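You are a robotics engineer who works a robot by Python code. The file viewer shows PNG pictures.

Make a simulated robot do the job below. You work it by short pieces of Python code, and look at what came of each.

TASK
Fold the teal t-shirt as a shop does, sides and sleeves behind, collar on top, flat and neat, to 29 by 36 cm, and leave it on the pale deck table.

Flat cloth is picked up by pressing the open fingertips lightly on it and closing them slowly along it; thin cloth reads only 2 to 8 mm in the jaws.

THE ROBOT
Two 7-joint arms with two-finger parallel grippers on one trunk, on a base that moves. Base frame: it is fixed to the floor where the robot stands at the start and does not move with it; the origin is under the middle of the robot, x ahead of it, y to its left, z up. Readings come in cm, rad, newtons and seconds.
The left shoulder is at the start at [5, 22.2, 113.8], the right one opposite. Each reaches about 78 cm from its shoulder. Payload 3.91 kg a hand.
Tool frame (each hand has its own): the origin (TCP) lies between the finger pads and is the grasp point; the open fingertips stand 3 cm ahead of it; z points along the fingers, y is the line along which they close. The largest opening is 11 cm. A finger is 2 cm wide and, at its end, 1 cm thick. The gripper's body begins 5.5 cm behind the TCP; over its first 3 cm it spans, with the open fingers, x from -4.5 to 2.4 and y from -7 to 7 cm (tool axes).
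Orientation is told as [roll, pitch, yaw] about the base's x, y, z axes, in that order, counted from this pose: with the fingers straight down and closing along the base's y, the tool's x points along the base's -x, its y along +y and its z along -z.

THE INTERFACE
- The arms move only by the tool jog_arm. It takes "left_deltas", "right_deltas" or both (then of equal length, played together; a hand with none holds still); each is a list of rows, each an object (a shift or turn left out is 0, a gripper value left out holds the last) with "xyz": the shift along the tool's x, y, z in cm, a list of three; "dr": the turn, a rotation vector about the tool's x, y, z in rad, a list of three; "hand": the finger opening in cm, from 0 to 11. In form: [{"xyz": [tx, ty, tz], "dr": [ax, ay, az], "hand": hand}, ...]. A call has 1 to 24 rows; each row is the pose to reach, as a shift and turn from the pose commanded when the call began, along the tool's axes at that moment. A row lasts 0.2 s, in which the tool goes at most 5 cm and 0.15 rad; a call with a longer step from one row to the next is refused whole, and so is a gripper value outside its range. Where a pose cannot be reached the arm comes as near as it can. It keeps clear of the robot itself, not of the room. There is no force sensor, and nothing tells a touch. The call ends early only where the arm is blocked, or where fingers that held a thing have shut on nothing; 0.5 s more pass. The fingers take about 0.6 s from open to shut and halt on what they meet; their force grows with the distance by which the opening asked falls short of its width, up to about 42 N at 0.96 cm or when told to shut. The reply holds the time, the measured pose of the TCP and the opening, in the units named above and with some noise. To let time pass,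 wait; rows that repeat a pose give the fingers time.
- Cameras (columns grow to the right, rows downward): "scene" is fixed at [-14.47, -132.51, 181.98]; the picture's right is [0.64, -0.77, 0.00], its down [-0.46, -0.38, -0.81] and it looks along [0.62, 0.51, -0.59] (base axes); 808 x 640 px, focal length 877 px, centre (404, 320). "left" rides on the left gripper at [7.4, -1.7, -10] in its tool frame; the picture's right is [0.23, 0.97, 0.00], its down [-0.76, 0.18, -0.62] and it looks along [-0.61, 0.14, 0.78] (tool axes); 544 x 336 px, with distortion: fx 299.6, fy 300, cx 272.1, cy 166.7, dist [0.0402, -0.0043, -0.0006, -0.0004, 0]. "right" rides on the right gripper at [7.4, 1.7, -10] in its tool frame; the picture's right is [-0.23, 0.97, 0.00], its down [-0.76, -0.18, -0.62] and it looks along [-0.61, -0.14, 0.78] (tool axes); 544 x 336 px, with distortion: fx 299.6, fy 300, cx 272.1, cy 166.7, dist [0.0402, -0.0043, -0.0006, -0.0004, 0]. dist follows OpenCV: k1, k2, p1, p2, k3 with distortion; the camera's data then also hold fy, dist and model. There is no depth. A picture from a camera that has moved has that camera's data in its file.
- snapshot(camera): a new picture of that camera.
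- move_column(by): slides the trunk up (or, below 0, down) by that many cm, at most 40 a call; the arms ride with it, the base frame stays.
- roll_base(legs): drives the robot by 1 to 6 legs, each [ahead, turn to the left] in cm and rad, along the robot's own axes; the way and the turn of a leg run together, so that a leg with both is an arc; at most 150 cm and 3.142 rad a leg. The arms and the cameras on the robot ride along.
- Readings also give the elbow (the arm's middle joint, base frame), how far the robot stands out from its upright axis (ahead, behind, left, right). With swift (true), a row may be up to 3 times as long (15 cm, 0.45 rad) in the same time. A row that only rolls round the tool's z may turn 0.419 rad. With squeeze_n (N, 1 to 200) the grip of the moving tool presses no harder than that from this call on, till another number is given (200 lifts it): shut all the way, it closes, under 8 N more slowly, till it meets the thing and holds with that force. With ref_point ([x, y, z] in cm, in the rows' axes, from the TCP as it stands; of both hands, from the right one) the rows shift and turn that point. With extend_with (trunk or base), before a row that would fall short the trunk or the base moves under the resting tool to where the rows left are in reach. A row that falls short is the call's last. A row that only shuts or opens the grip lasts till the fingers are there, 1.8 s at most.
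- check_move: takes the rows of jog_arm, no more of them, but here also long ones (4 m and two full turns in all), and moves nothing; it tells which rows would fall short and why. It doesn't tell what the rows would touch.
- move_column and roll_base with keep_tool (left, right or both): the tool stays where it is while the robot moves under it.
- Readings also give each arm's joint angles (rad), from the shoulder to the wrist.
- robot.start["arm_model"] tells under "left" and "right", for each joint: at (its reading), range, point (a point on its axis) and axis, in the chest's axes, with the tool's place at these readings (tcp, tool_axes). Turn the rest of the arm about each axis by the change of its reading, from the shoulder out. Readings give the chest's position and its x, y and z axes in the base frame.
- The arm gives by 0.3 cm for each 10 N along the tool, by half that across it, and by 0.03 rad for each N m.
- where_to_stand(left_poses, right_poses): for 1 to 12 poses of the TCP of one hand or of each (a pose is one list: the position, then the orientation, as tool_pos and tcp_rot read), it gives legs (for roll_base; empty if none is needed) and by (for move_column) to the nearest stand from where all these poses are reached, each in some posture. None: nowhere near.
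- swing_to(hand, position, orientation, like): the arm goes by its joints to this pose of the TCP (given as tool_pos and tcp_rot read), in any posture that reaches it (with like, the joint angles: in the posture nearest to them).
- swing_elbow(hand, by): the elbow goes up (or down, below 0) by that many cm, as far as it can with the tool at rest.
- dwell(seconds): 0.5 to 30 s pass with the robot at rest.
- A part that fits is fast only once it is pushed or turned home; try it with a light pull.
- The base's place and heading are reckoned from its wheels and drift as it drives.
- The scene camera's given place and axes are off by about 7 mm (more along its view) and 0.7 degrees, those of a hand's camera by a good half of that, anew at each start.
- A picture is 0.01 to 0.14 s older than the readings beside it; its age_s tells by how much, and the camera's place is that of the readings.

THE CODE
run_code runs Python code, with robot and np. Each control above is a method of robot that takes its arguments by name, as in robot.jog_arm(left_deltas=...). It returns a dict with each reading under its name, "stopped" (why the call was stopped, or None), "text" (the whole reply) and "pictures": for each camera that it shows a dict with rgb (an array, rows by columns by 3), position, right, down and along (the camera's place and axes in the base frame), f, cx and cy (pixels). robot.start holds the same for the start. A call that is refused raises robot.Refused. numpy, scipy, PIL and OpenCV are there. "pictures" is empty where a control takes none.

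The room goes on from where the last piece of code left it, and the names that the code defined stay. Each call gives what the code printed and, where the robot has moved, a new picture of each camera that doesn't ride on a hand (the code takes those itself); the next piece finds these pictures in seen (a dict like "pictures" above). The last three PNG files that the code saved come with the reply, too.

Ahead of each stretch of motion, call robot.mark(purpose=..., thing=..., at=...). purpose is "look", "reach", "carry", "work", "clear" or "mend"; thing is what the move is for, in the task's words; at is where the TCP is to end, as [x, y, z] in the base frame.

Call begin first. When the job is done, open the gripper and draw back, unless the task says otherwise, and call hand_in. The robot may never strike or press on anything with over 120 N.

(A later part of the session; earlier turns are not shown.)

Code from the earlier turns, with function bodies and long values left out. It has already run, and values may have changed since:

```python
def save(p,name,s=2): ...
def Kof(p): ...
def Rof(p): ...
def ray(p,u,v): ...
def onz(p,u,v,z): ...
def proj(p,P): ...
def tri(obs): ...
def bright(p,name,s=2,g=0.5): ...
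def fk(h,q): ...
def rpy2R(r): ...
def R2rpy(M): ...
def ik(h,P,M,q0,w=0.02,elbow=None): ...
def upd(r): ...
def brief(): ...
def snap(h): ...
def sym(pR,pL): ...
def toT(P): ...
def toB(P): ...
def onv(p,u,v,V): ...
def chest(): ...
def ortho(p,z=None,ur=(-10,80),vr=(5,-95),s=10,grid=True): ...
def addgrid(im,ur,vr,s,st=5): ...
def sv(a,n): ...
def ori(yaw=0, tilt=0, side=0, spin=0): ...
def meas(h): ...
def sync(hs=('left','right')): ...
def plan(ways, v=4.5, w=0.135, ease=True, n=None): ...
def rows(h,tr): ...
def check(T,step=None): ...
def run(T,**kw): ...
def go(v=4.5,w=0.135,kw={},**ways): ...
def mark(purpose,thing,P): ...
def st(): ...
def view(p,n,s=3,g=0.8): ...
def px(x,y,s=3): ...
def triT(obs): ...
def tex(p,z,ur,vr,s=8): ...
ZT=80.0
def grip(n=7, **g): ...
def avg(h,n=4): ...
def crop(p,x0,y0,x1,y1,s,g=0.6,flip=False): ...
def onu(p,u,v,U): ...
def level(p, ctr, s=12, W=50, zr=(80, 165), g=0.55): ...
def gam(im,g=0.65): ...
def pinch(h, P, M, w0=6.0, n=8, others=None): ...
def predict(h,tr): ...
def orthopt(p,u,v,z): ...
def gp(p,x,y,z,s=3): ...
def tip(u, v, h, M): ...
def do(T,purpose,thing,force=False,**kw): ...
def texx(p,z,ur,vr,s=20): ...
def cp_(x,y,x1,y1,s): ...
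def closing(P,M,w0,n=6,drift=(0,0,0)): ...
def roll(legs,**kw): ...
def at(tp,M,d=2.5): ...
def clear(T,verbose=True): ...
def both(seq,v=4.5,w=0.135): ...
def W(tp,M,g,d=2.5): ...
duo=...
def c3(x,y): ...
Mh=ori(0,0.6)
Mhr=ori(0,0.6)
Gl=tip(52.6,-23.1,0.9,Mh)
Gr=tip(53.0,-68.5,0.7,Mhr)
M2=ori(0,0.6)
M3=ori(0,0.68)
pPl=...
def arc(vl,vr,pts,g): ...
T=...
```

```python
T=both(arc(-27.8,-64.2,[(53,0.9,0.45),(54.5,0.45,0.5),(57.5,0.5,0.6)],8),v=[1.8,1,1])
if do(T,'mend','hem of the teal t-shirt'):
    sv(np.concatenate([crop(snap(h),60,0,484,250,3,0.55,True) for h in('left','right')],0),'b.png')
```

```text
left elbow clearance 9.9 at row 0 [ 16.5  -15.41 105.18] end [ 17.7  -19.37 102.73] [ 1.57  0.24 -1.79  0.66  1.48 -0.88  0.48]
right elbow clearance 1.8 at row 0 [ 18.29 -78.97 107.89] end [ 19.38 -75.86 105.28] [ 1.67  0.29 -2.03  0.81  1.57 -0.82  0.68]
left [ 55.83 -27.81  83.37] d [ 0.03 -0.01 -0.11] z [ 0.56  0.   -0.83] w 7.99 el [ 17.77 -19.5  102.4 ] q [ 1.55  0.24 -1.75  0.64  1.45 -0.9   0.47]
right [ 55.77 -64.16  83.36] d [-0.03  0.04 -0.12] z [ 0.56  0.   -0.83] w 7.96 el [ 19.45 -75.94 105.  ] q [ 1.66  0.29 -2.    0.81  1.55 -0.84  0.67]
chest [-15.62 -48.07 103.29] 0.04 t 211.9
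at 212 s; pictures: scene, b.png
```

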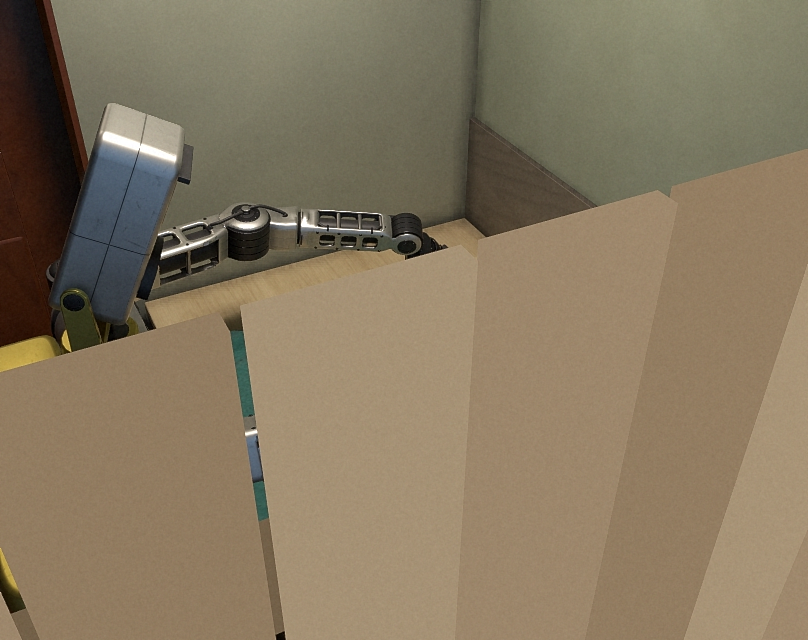

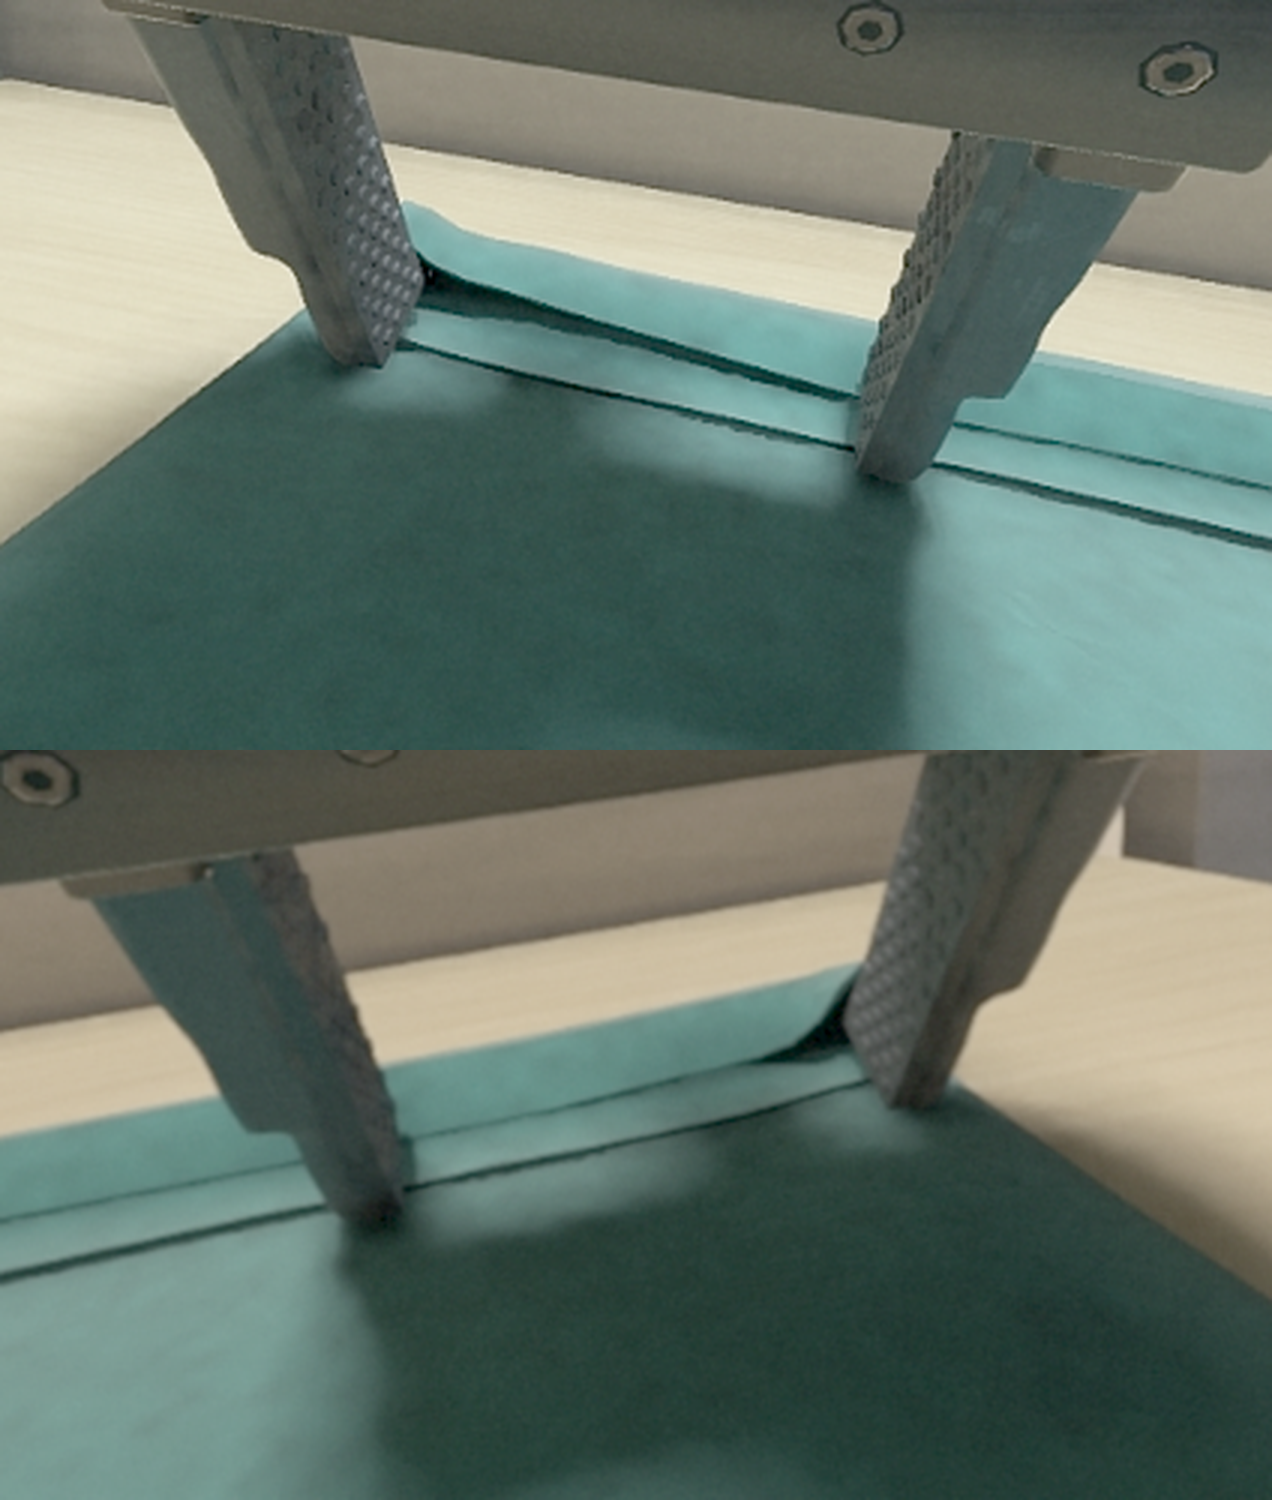

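```python
pQl=avg('left',2); pQr=avg('right',2)
for z in(80.7,81.2,81.7):
    print(z,[toT(onz(pQl,*c3(x,y),z))[:2] for x,y in[(650,402),(650,355),(650,280),(1200,530),(1200,472),(1200,392)]])
    print(z,[toT(onz(pQr,*c3(x,y),z))[:2] for x,y in[(620,1138),(620,1092),(620,1020),(60,1263),(60,1210),(60,1128)]])
print([toT(onz(pPl,*c3(x,y),81.2))[:2] for x,y in[(850,675),(850,640),(850,548)]])
sv(crop(snap('scene'),200,290,300,400,6,0.6),'a.png')
```

```text
80.7 [array([ 57.07, -28.18]), array([ 58.83, -27.87]), array([ 62.71, -27.2 ]), array([ 56.67, -36.18]), array([ 58.55, -36.88]), array([ 62.11, -38.22])]
80.7 [array([ 57.47, -63.78]), array([ 59.32, -64.11]), array([ 63.32, -64.82]), array([ 57.25, -55.24]), array([ 59.12, -54.52]), array([ 63.16, -52.98])]
81.2 [array([ 56.11, -28.28]), array([ 57.74, -28.  ]), array([ 61.33, -27.37]), array([ 55.74, -35.68]), array([ 57.47, -36.34]), array([ 60.78, -37.58])]
81.2 [array([ 56.47, -63.67]), array([ 58.19, -63.98]), array([ 61.89, -64.63]), array([ 56.26, -55.77]), array([ 58. , -55.1]), array([ 61.73, -53.67])]
81.7 [array([ 55.15, -28.38]), array([ 56.65, -28.12]), array([ 59.95, -27.55]), array([ 54.81, -35.19]), array([ 56.4 , -35.79]), array([ 59.44, -36.93])]
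81.7 [array([ 55.47, -63.56]), array([ 57.05, -63.84]), array([ 60.46, -64.45]), array([ 55.28, -56.29]), array([ 56.87, -55.68]), array([ 60.31, -54.36])]
[array([ 55.38, -30.83]), array([ 56.44, -30.83]), array([ 59.65, -30.81])]
at 212 s; pictures: a.png
```

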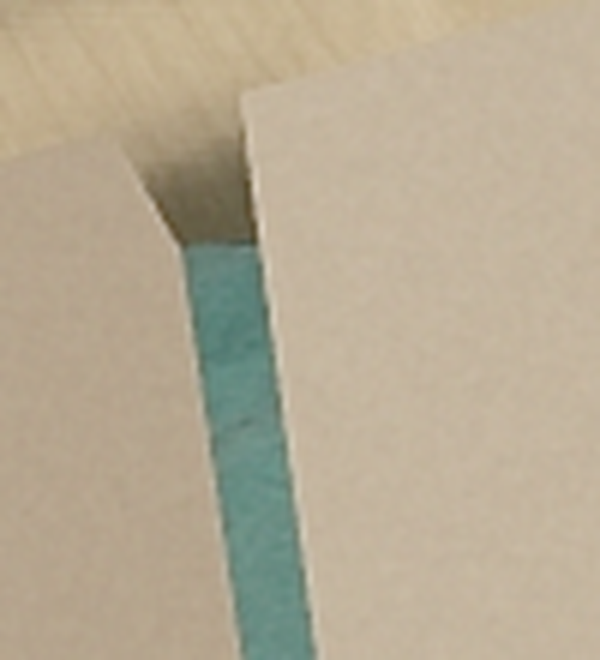

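```python
T=both(arc(-27.8,-64.2,[(60.3,0.55,0.73),(62.0,0.6,0.83),(63.2,0.7,0.88)],8),v=[0.9,0.8,0.7])
if do(T,'mend','hem of the teal t-shirt'):
    sv(np.concatenate([crop(snap(h),60,0,484,250,3,0.55,True) for h in('left','right')],0),'b.png')
    print([toT(snap(h)['position']) for h in('left','right')])
```

```text
left elbow clearance 13.4 at row 7 [ 18.1  -23.21  99.89] end [ 18.1  -23.21  99.89] [ 1.47  0.11 -1.75  0.38  1.38 -0.56  0.44]
right elbow clearance 4.2 at row 0 [ 19.43 -75.84 104.87] end [ 19.83 -73.44 102.5 ] [ 1.58  0.21 -2.06  0.63  1.35 -0.54  0.82]
left [ 60.87 -27.71  83.18] d [-0.02  0.09 -0.13] z [ 0.77  0.   -0.64] w 7.99 el [ 18.08 -23.54  99.9 ] q [ 1.47  0.1  -1.77  0.36  1.41 -0.56  0.42]
right [ 60.88 -64.17  83.19] d [-0.01  0.03 -0.12] z [ 0.77 -0.   -0.64] w 7.96 el [ 19.9  -73.09 102.9 ] q [ 1.59  0.19 -2.13  0.62  1.42 -0.52  0.81]
chest [-15.63 -48.05 103.28] 0.04 t 214.2
[array([ 48.52, -29.49,  83.84]), array([ 48.4 , -62.32,  83.86])]
at 215 s; pictures: scene, b.png
```

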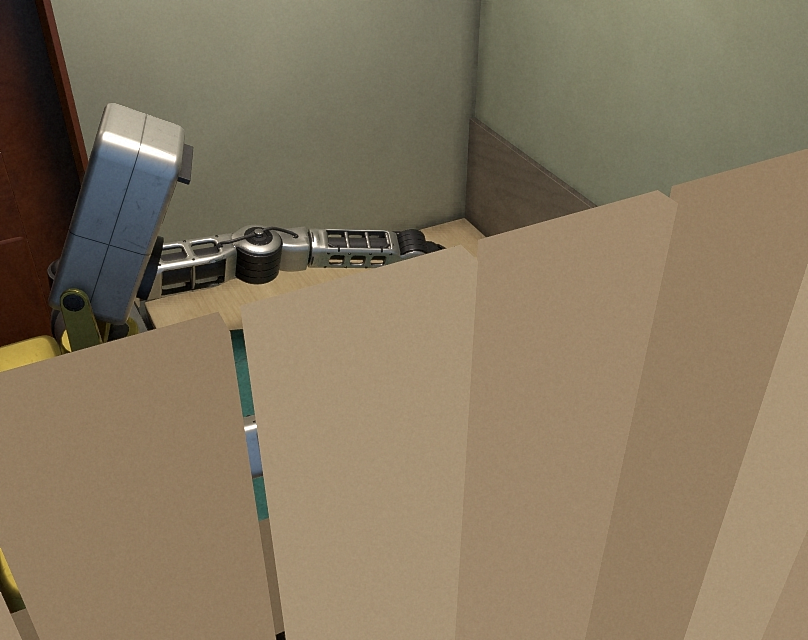

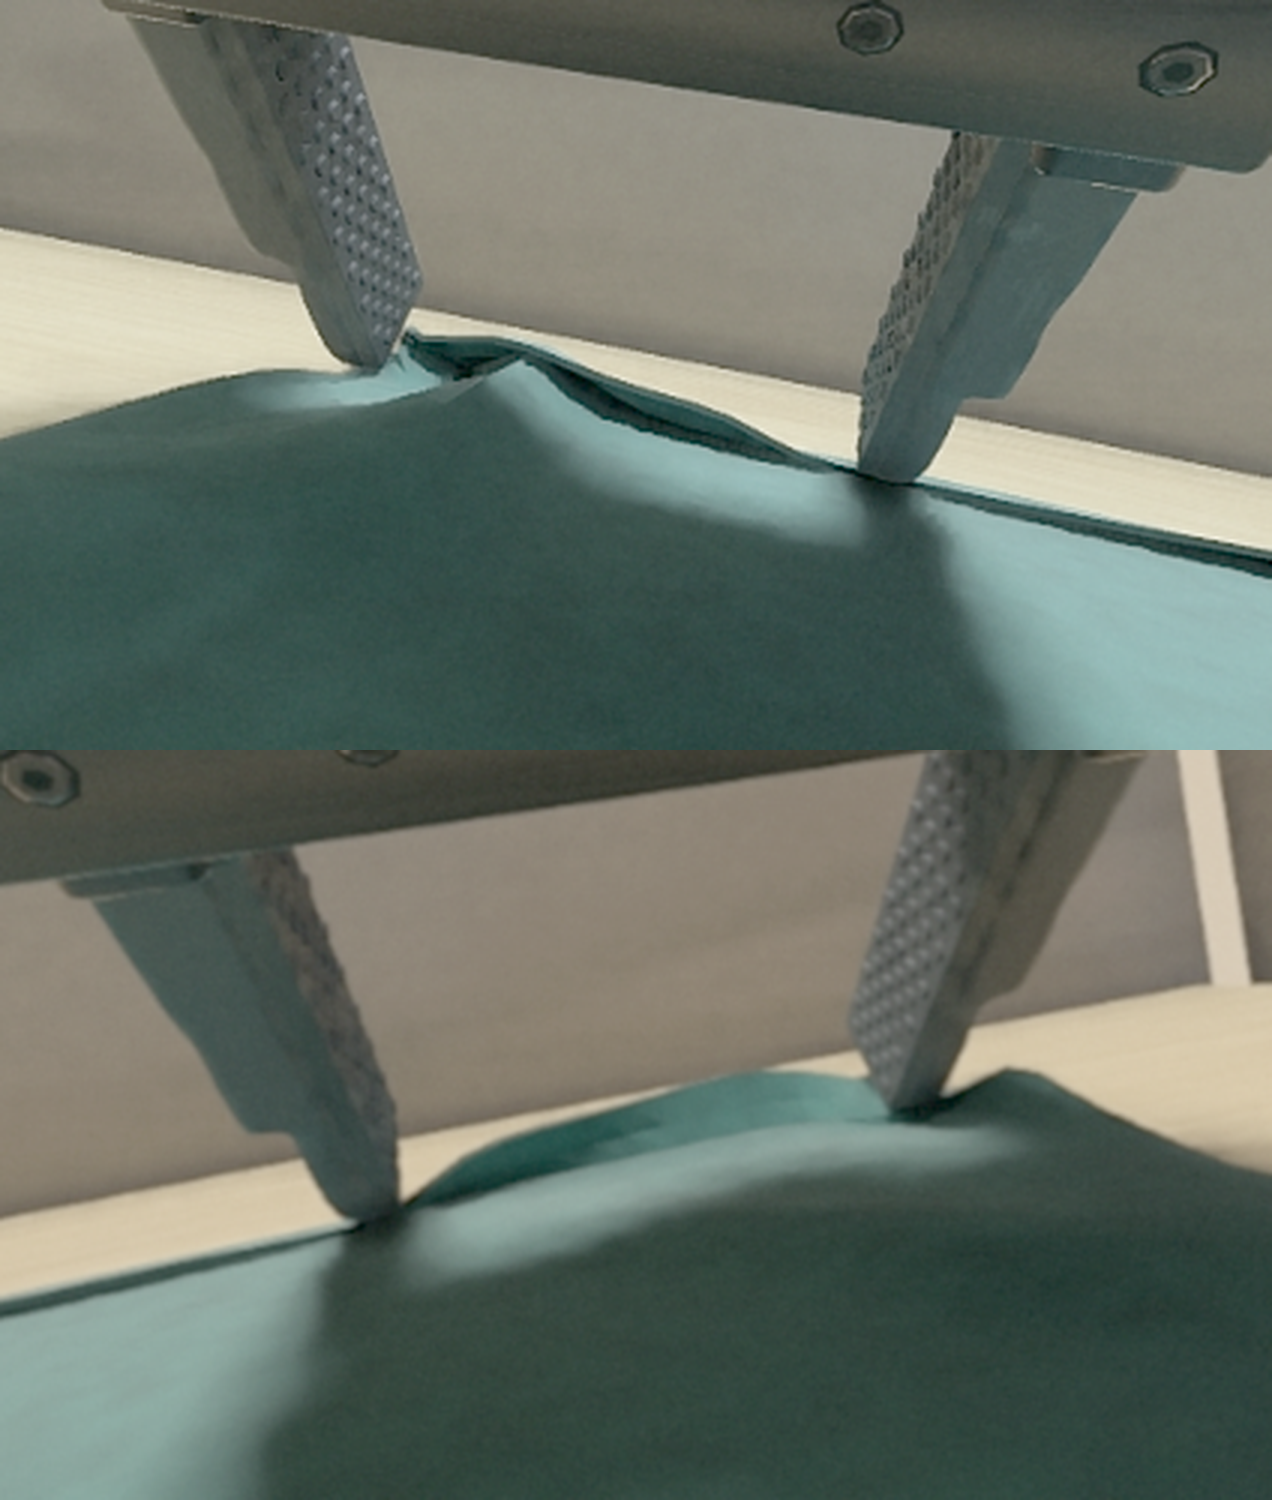

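```python
mark('mend','hem of the teal t-shirt',[63,-64.2,83.2]); r=roll([[2,0]])
sv(np.concatenate([crop(snap(h),60,0,484,250,2,0.55,True) for h in('left','right')],0),'c.png')
M=ori(0,0.8); M2=ori(0,0.45)
T=both([((tip(64,-28,5,M),M,8),(tip(64,-64,5,M),M,8)),((tip(56,-28,15,M2),M2,8),(tip(56,-63,15,M2),M2,8))],v=[2.5,3.5])
if do(T,'clear','hem of the teal t-shirt'):
    pPl=avg('left',2); pPr=avg('right',2)
    sv(np.concatenate([crop(p,60,0,484,250,3,0.6,True) for p in(pPl,pPr)],0),'b.png')
    sv(gam(np.concatenate([ortho(pPl,ZT+0.6,(52,72),(-15,-45),25),ortho(pPr,ZT+0.6,(52,72),(-45,-75),25)],1),0.7),'a.png')
```

```text
left [ 62.89 -27.63  83.18] d [0. 0. 0.] z [ 0.77  0.   -0.64] w 7.99 el [ 20.1  -23.38  99.9 ] q [ 1.47  0.1  -1.77  0.36  1.4  -0.56  0.42]
right [ 62.9  -64.09  83.16] d [0. 0. 0.] z [ 0.77 -0.   -0.64] w 7.96 el [ 21.83 -72.98 102.9 ] q [ 1.59  0.19 -2.13  0.62  1.42 -0.52  0.81]
chest [-13.6  -47.98 103.28] 0.038 t 215.5
left elbow clearance 14.0 at row 0 [ 20.19 -23.28 100.53] end [ 19.09 -20.2  110.19] [ 1.82  0.21 -1.69  0.59  1.6  -1.31  0.35]
right elbow clearance 6.1 at row 2 [ 21.6  -74.06 106.47] end [ 20.16 -74.7  112.59] [ 1.92  0.26 -1.94  0.75  1.79 -1.24  0.51]
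left [ 54.71 -28.02  98.1 ] d [ 0.01 -0.02  0.01] z [ 0.43  0.   -0.9 ] w 7.99 el [ 19.22 -20.27 109.8 ] q [ 1.8   0.21 -1.63  0.59  1.55 -1.33  0.35]
right [ 54.77 -62.96  98.03] d [ 0.08  0.04 -0.06] z [ 0.44 -0.   -0.9 ] w 7.96 el [ 20.16 -74.62 112.5 ] q [ 1.92  0.25 -1.94  0.74  1.78 -1.24  0.51]
chest [-13.6  -47.98 103.29] 0.038 t 218.4
at 218 s; pictures: scene, c.png, b.png, a.png
```

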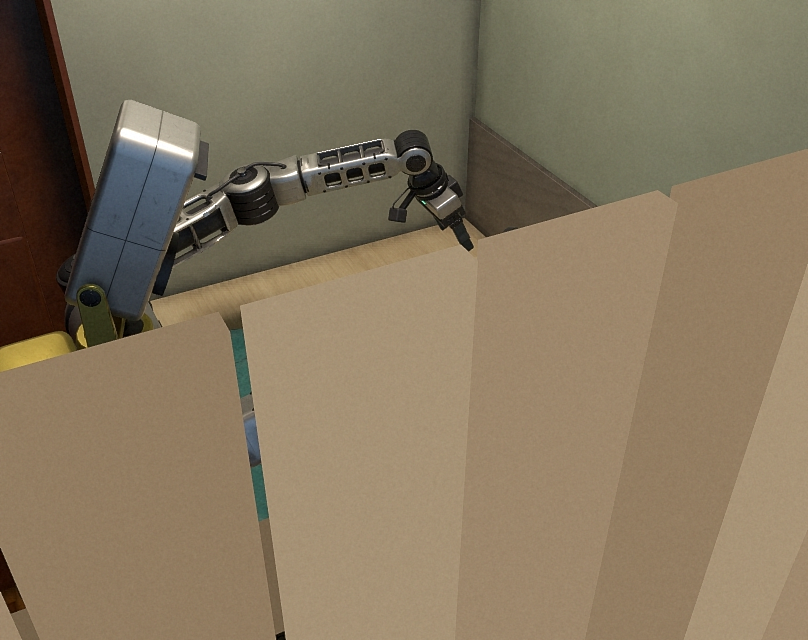

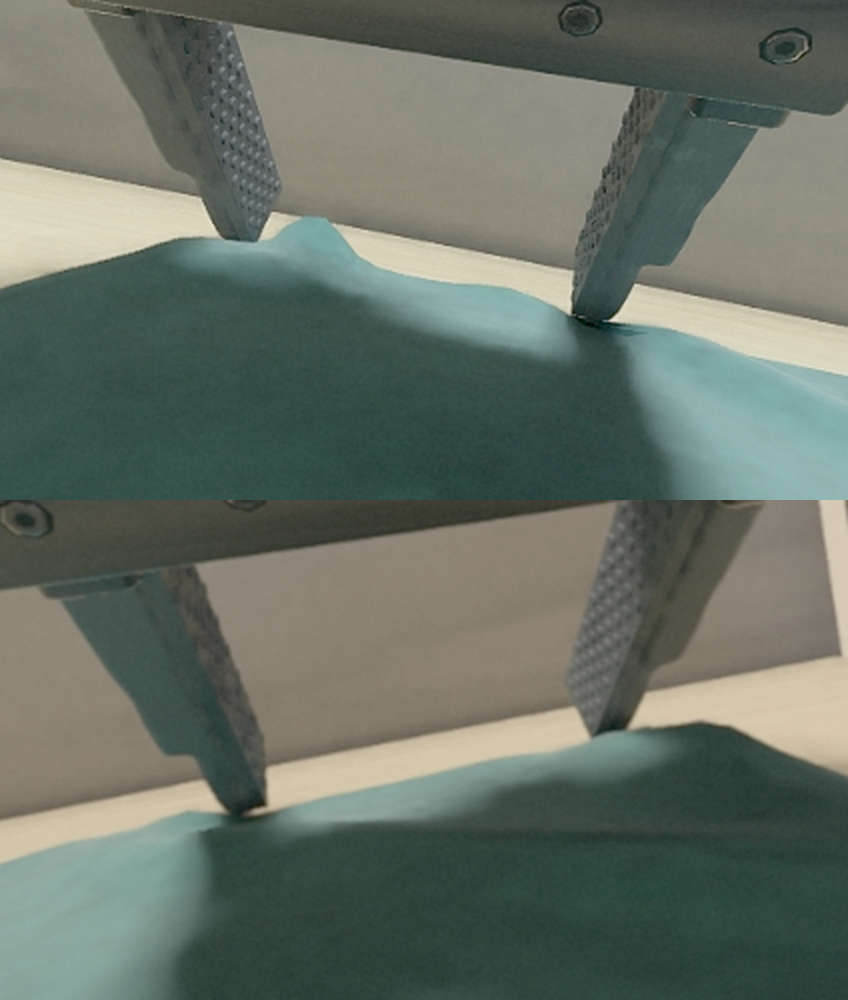

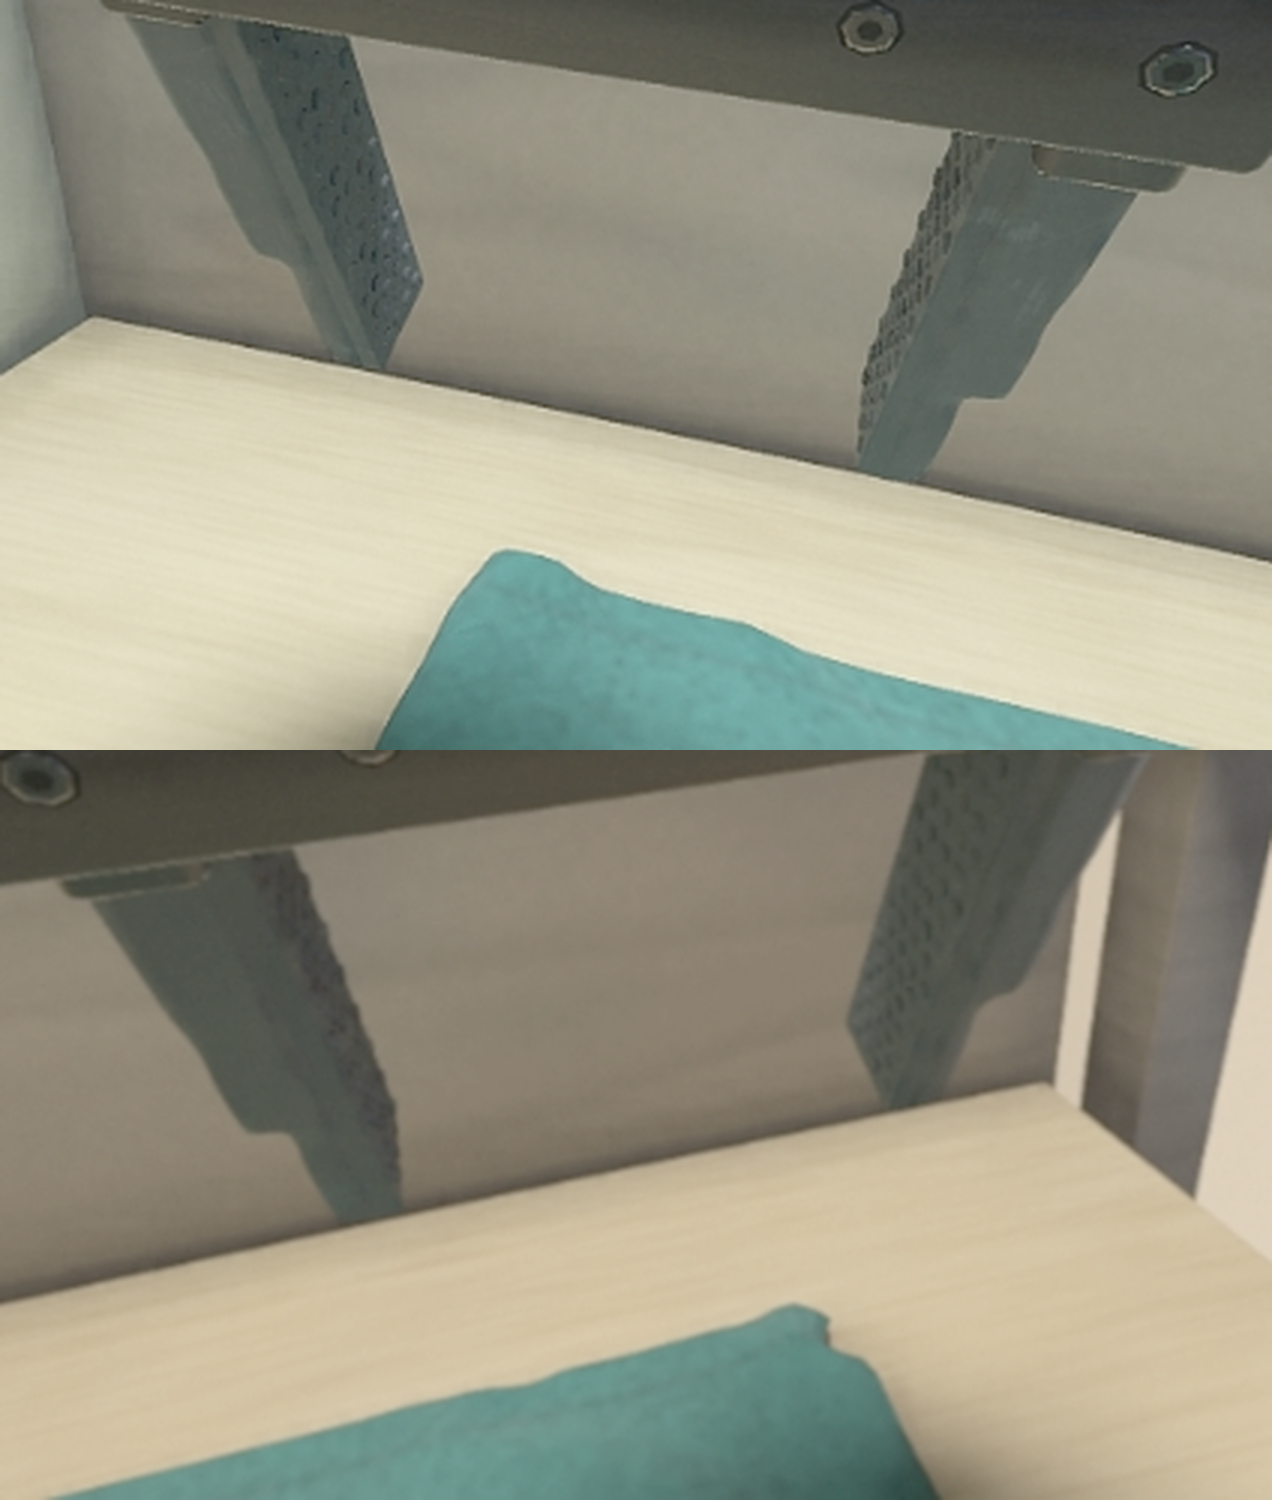

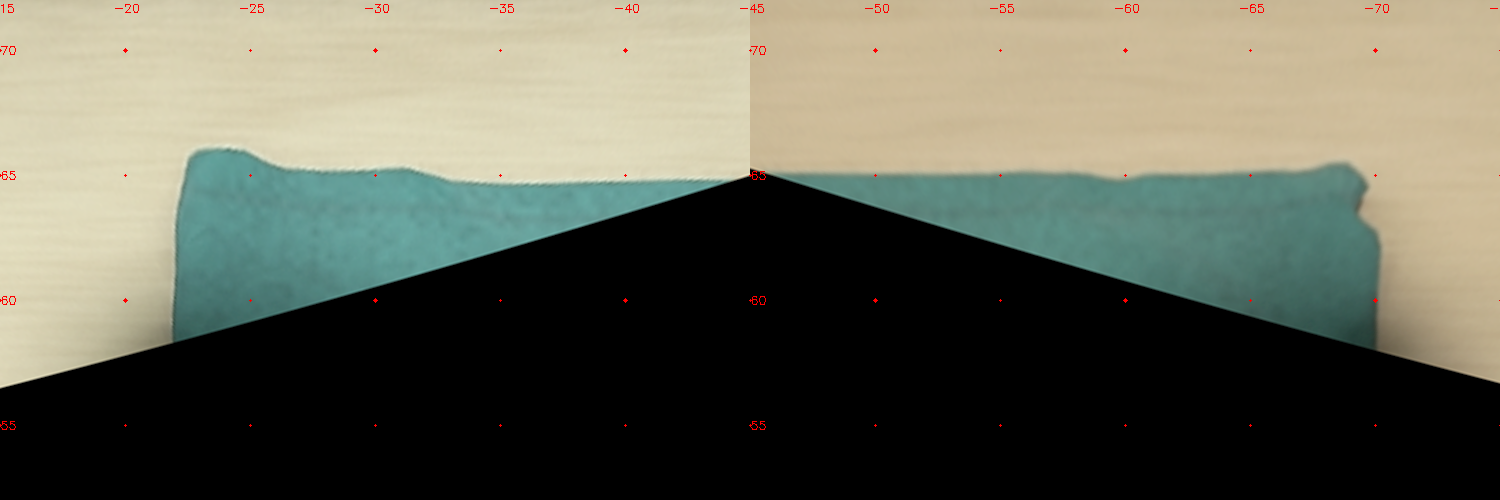

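```python
mark('reach','left sleeve of the teal t-shirt',[5,-26,108])
upd(robot.move_column(by=11)); roll([[-24.5,0]])
T=both([(([2,-27,108],ori(-0.1,-0.03),11),([2,-64,108],ori(0.1,-0.03),11))],v=4.5)
if do(T,'reach','sleeves of the teal t-shirt'):
    pKl=avg('left',3); pKr=avg('right',3)
    sv(gam(np.concatenate([ortho(pKl,ZT+0.6,(-6,36),(-10,-50),19),ortho(pKr,ZT+0.6,(-6,36),(-44,-84),19)],1),0.75),'a.png')
```

```text
left [ 30.   -28.72 109.12] d [0. 0. 0.] z [ 0.43  0.   -0.9 ] w 7.99 el [ -5.55 -20.95 121.2 ] q [ 1.81  0.21 -1.69  0.59  1.6  -1.31  0.36]
right [ 30.09 -63.72 109.07] d [0. 0. 0.] z [ 0.44 -0.   -0.9 ] w 7.96 el [ -4.47 -75.36 123.6 ] q [ 1.92  0.25 -1.95  0.75  1.79 -1.23  0.51]
chest [-38.28 -48.71 114.32] 0.037 t 222.3
left elbow clearance 4.9 at row 5 [-13.44  -6.66 123.04] end [-15.33  -4.79 122.88] [ 1.99  0.84 -1.69  1.83  1.92 -1.71  0.86]
right elbow clearance 15.5 at row 0 [ -5.1  -77.05 124.39] end [-12.64 -88.47 127.83] [ 2.22  0.73 -1.95  1.88  2.06 -1.53  0.98]
left [  2.06 -27.01 108.  ] d [ 0.06 -0.01 -0.  ] z [-0.03  0.   -1.  ] w 10.8 el [-15.26  -4.83 122.8 ] q [ 1.99  0.84 -1.68  1.83  1.92 -1.71  0.86]
right [  1.97 -64.01 108.02] d [-0.03 -0.01  0.02] z [-0.03  0.   -1.  ] w 10.76 el [-12.57 -88.64 127.6 ] q [ 2.2   0.73 -1.94  1.88  2.06 -1.53  0.98]
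chest [-38.3  -48.72 114.39] 0.037 t 224.9
at 225 s; pictures: scene, a.png
```

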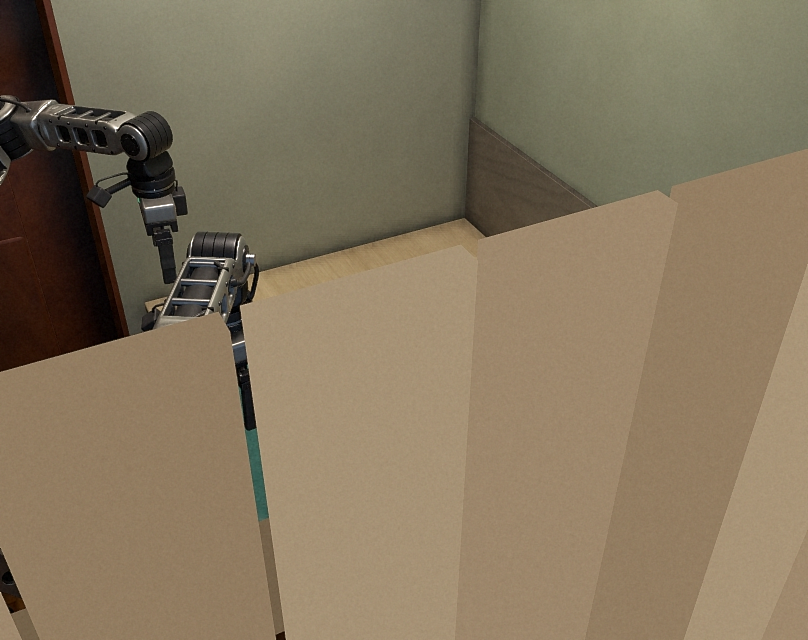

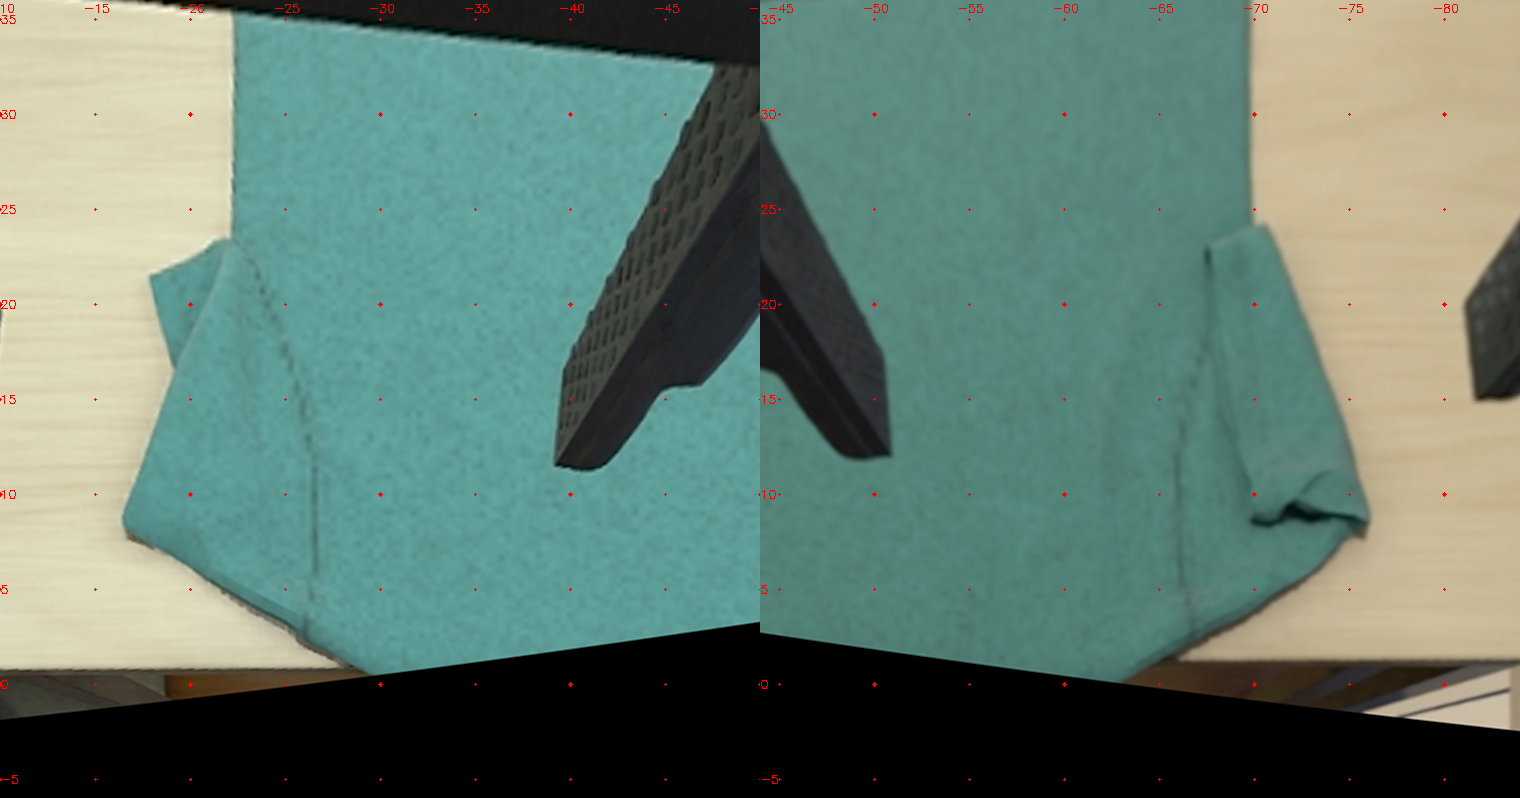

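```python
def edgepinch(q,nrm,w0,h,M,n=5):
    # inner finger rests at q and stays; the outer one (toward nrm) closes on it
    q=np.array(q,float); nrm=np.array(nrm,float)/np.linalg.norm(nrm)
    f=lambda g: tip(*(q+nrm*max(g,0.3)/2),h,M)
    gs=list(np.linspace(w0,0,n+1)[1:])+[0,0]
    return f(w0),[(f(g)+np.array([0,0,0.01*i]),M,float(g)) for i,g in enumerate(gs)]
Ml=ori(-0.36); q=[12.6,-21.3]
G,cl=edgepinch(q,[0.355,0.935],4.4,0.15,Ml)
T=plan(dict(left=[(G+[-1,0,8],Ml,5),(G+[0,0,2],Ml,4.4),(G,Ml,4.4)]),v=[4,2.5,1])
T['left']+=cl
if do(T,'reach','left sleeve of the teal t-shirt'):
    view(snap('left'),'l.png',2,0.55)
```

```text
left elbow clearance 3.6 at row 6 [-12.27  -6.03 114.82] end [-10.97  -7.69 111.9 ] [ 1.49  0.7  -1.86  1.33  1.59 -1.23  0.23]
left [ 12.88 -21.13  83.56] d [0.22 0.03 0.35] z [ 0.01  0.   -1.  ] w 0.43 el [-11.01  -7.62 111.8 ] q [ 1.49  0.7  -1.84  1.32  1.58 -1.24  0.23]
right [  1.93 -64.04 108.02] d [-0.07 -0.04  0.02] z [-0.03  0.   -1.  ] w 10.76 el [-12.57 -88.64 127.6 ] q [ 2.2   0.74 -1.94  1.88  2.06 -1.53  0.98]
chest [-38.35 -48.73 114.36] 0.037 t 228.8
at 229 s; pictures: scene, l.png
```

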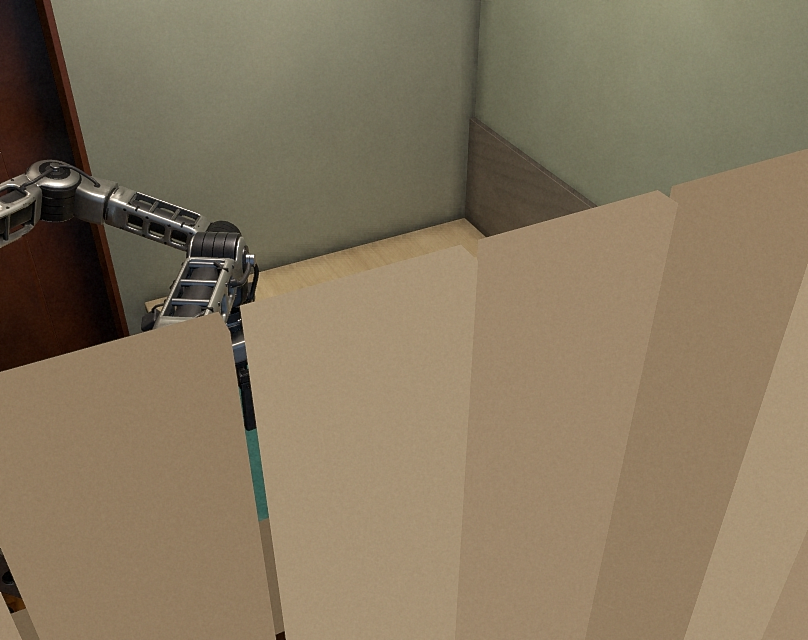

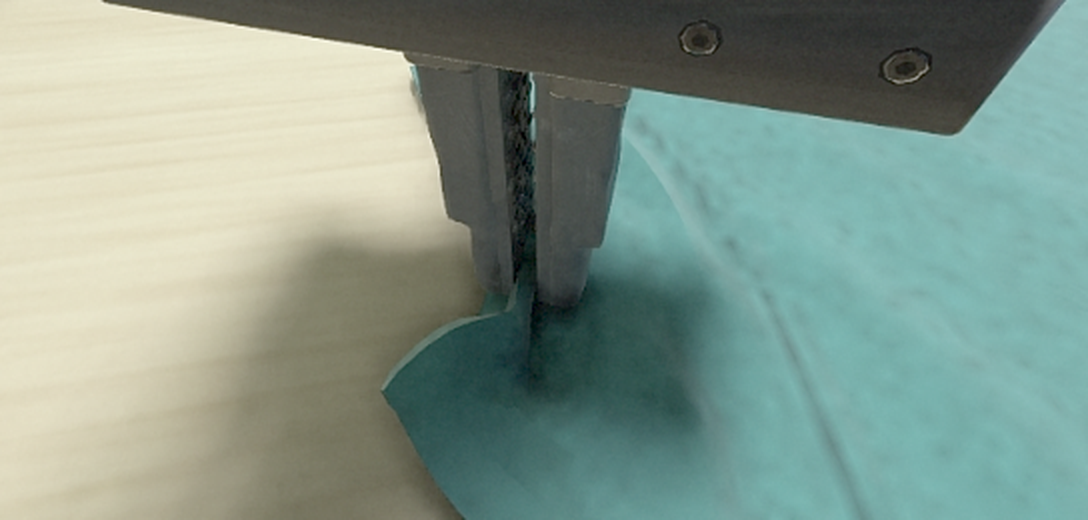

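```python
def foldarc(u0,u1,v0,v1,H,h0,h1,y0,y1,t0=0,t1=0,n=6):
    out=[]
    for k in range(1,n+1):
        a=np.pi*k/n; s=(1-np.cos(a))/2; M=ori(y0+(y1-y0)*s,t0+(t1-t0)*s)
        out.append((tip(u0+(u1-u0)*s,v0+(v1-v0)*s,h0+(h1-h0)*s+H*np.sin(a),M),M,0))
    return out
T=plan(dict(left=foldarc(12.7,12.7,-21.1,-41.6,8,0.5,2.0,-0.36,0.3)),v=2.2)
if do(T,'work','left side and sleeve of the teal t-shirt'):
    a=snap('left'); b=snap('right'); view(a,'l.png',2,0.55); view(b,'r.png',2,0.6)
    sv(gam(np.concatenate([ortho(a,ZT+1,(0,42),(-15,-55),19),ortho(b,ZT+1,(0,42),(-15,-55),19)],1),0.7),'a.png')
```

```text
left elbow clearance 4.0 at row 1 [-11.11  -7.48 112.97] end [ -5.08 -20.27 111.87] [ 1.5   0.23 -1.83  1.21  1.6  -1.29  1.25]
left [ 12.74 -41.69  84.93] d [ 0.04 -0.09 -0.07] z [ 0. -0. -1.] w 0.41 el [ -5.03 -20.17 111.6 ] q [ 1.5   0.24 -1.81  1.22  1.59 -1.3   1.25]
right [  1.98 -64.03 108.01] d [-0.02 -0.03  0.01] z [-0.03  0.   -1.  ] w 10.76 el [-12.62 -88.55 127.6 ] q [ 2.21  0.73 -1.93  1.88  2.06 -1.53  0.98]
chest [-38.3  -48.72 114.29] 0.037 t 232.2
at 232 s; pictures: scene, l.png, r.png, a.png
```

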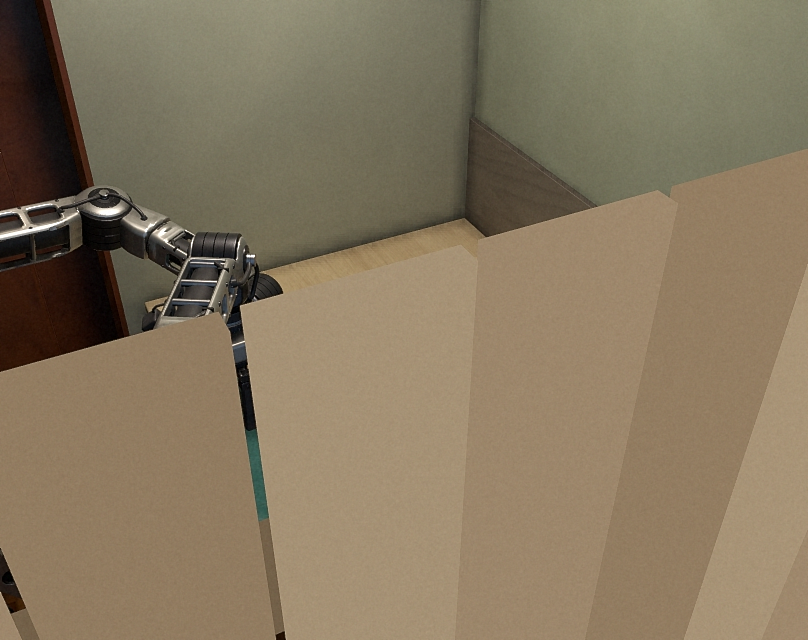

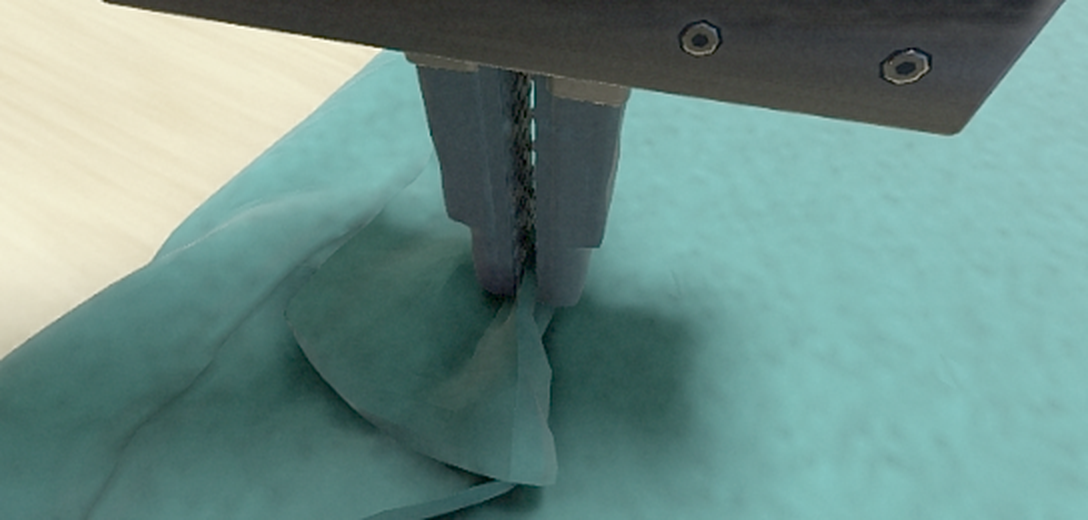

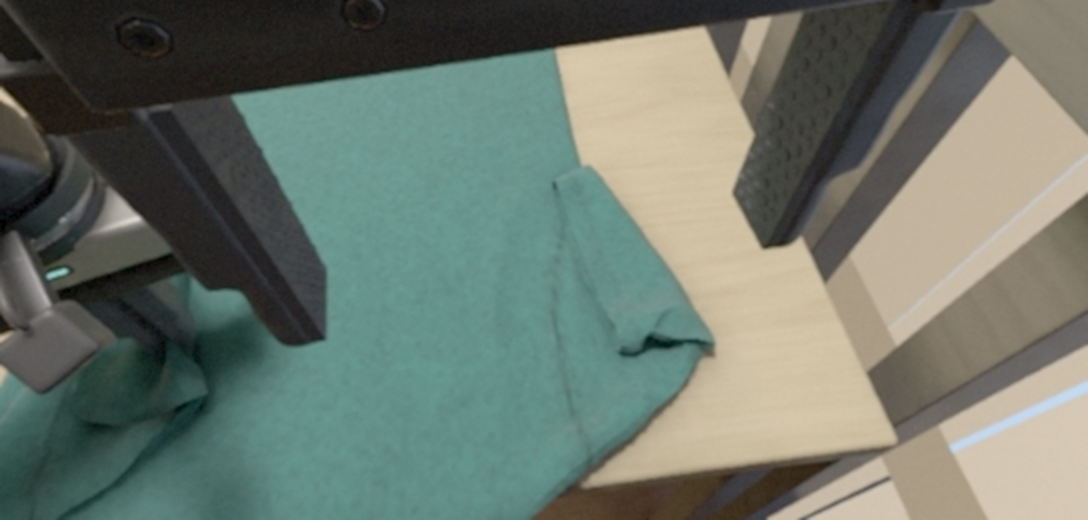

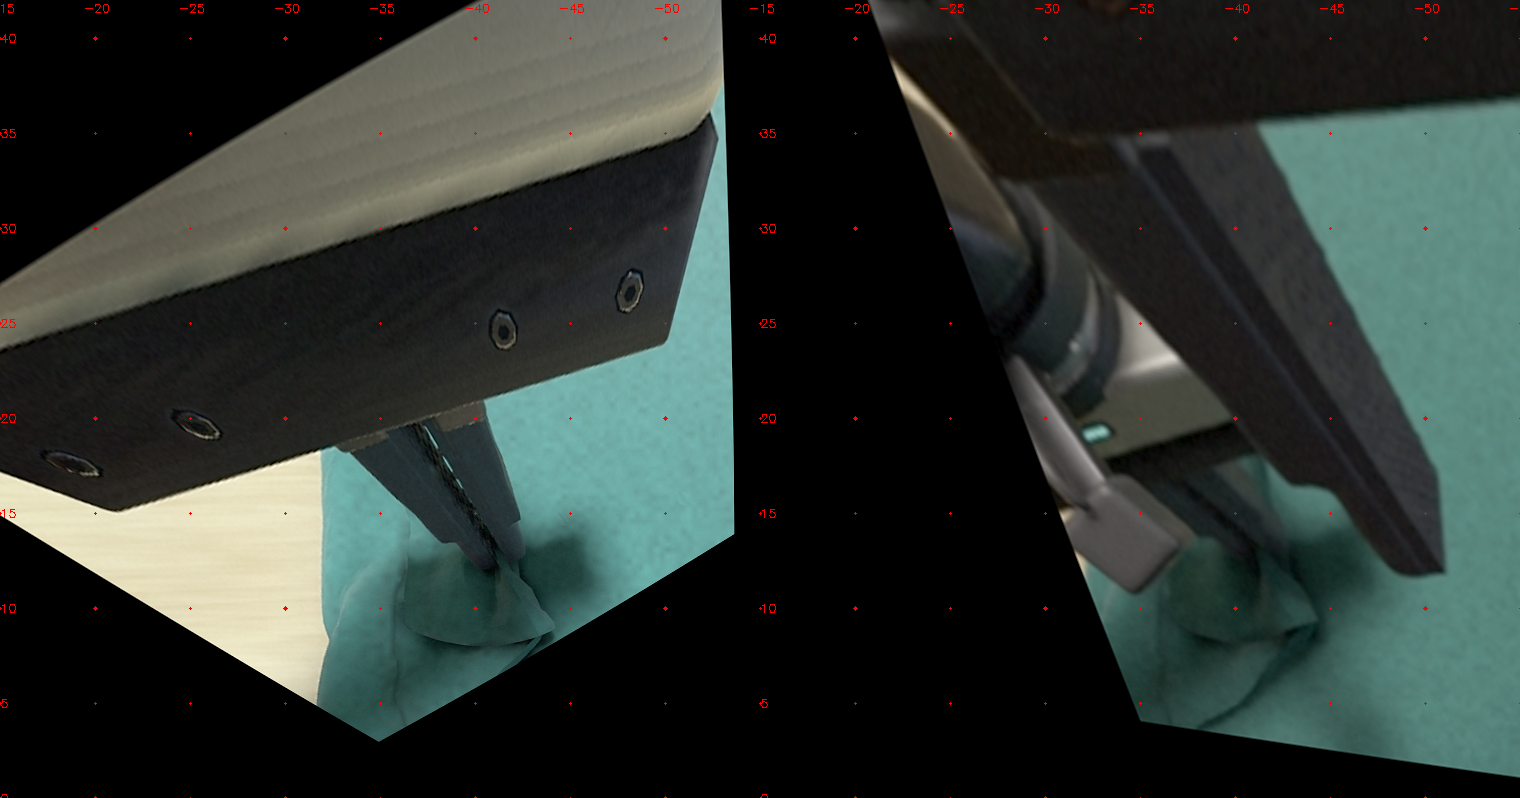

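```python
M=ori(0.3)
T=plan(dict(left=[(tip(12.7,-41.7,1.5,M),M,0),(tip(12.7,-42.5,1.9,M),M,2.2),(tip(12.7,-43,8,M),M,4),([8,-35,108],ori(0,0.0),11)]),v=[1,0.4,2.5,4.5])
if do(T,'clear','left sleeve of the teal t-shirt'):
    a=avg('left',3); view(a,'l.png',3,0.65)
    sv(gam(ortho(a,ZT+1,(0,50),(-12,-62),20),0.75),'a.png')
```

```text
left elbow clearance 7.4 at row 10 [ -9.19 -12.23 122.61] end [ -9.19 -12.23 122.61] [ 1.89  0.52 -1.6   1.54  1.84 -1.7   0.99]
left [  8.06 -35.06 108.  ] d [ 0.06 -0.06 -0.  ] z [-0.  0. -1.] w 11.0 el [ -9.2  -12.29 122.7 ] q [ 1.89  0.52 -1.61  1.54  1.85 -1.7   0.99]
right [  1.98 -64.04 108.  ] d [-0.02 -0.04 -0.  ] z [-0.03  0.   -1.  ] w 10.76 el [-12.57 -88.64 127.6 ] q [ 2.21  0.74 -1.93  1.88  2.06 -1.53  0.98]
chest [-38.3  -48.72 114.32] 0.037 t 235.0
at 235 s; pictures: scene, l.png, a.png
```

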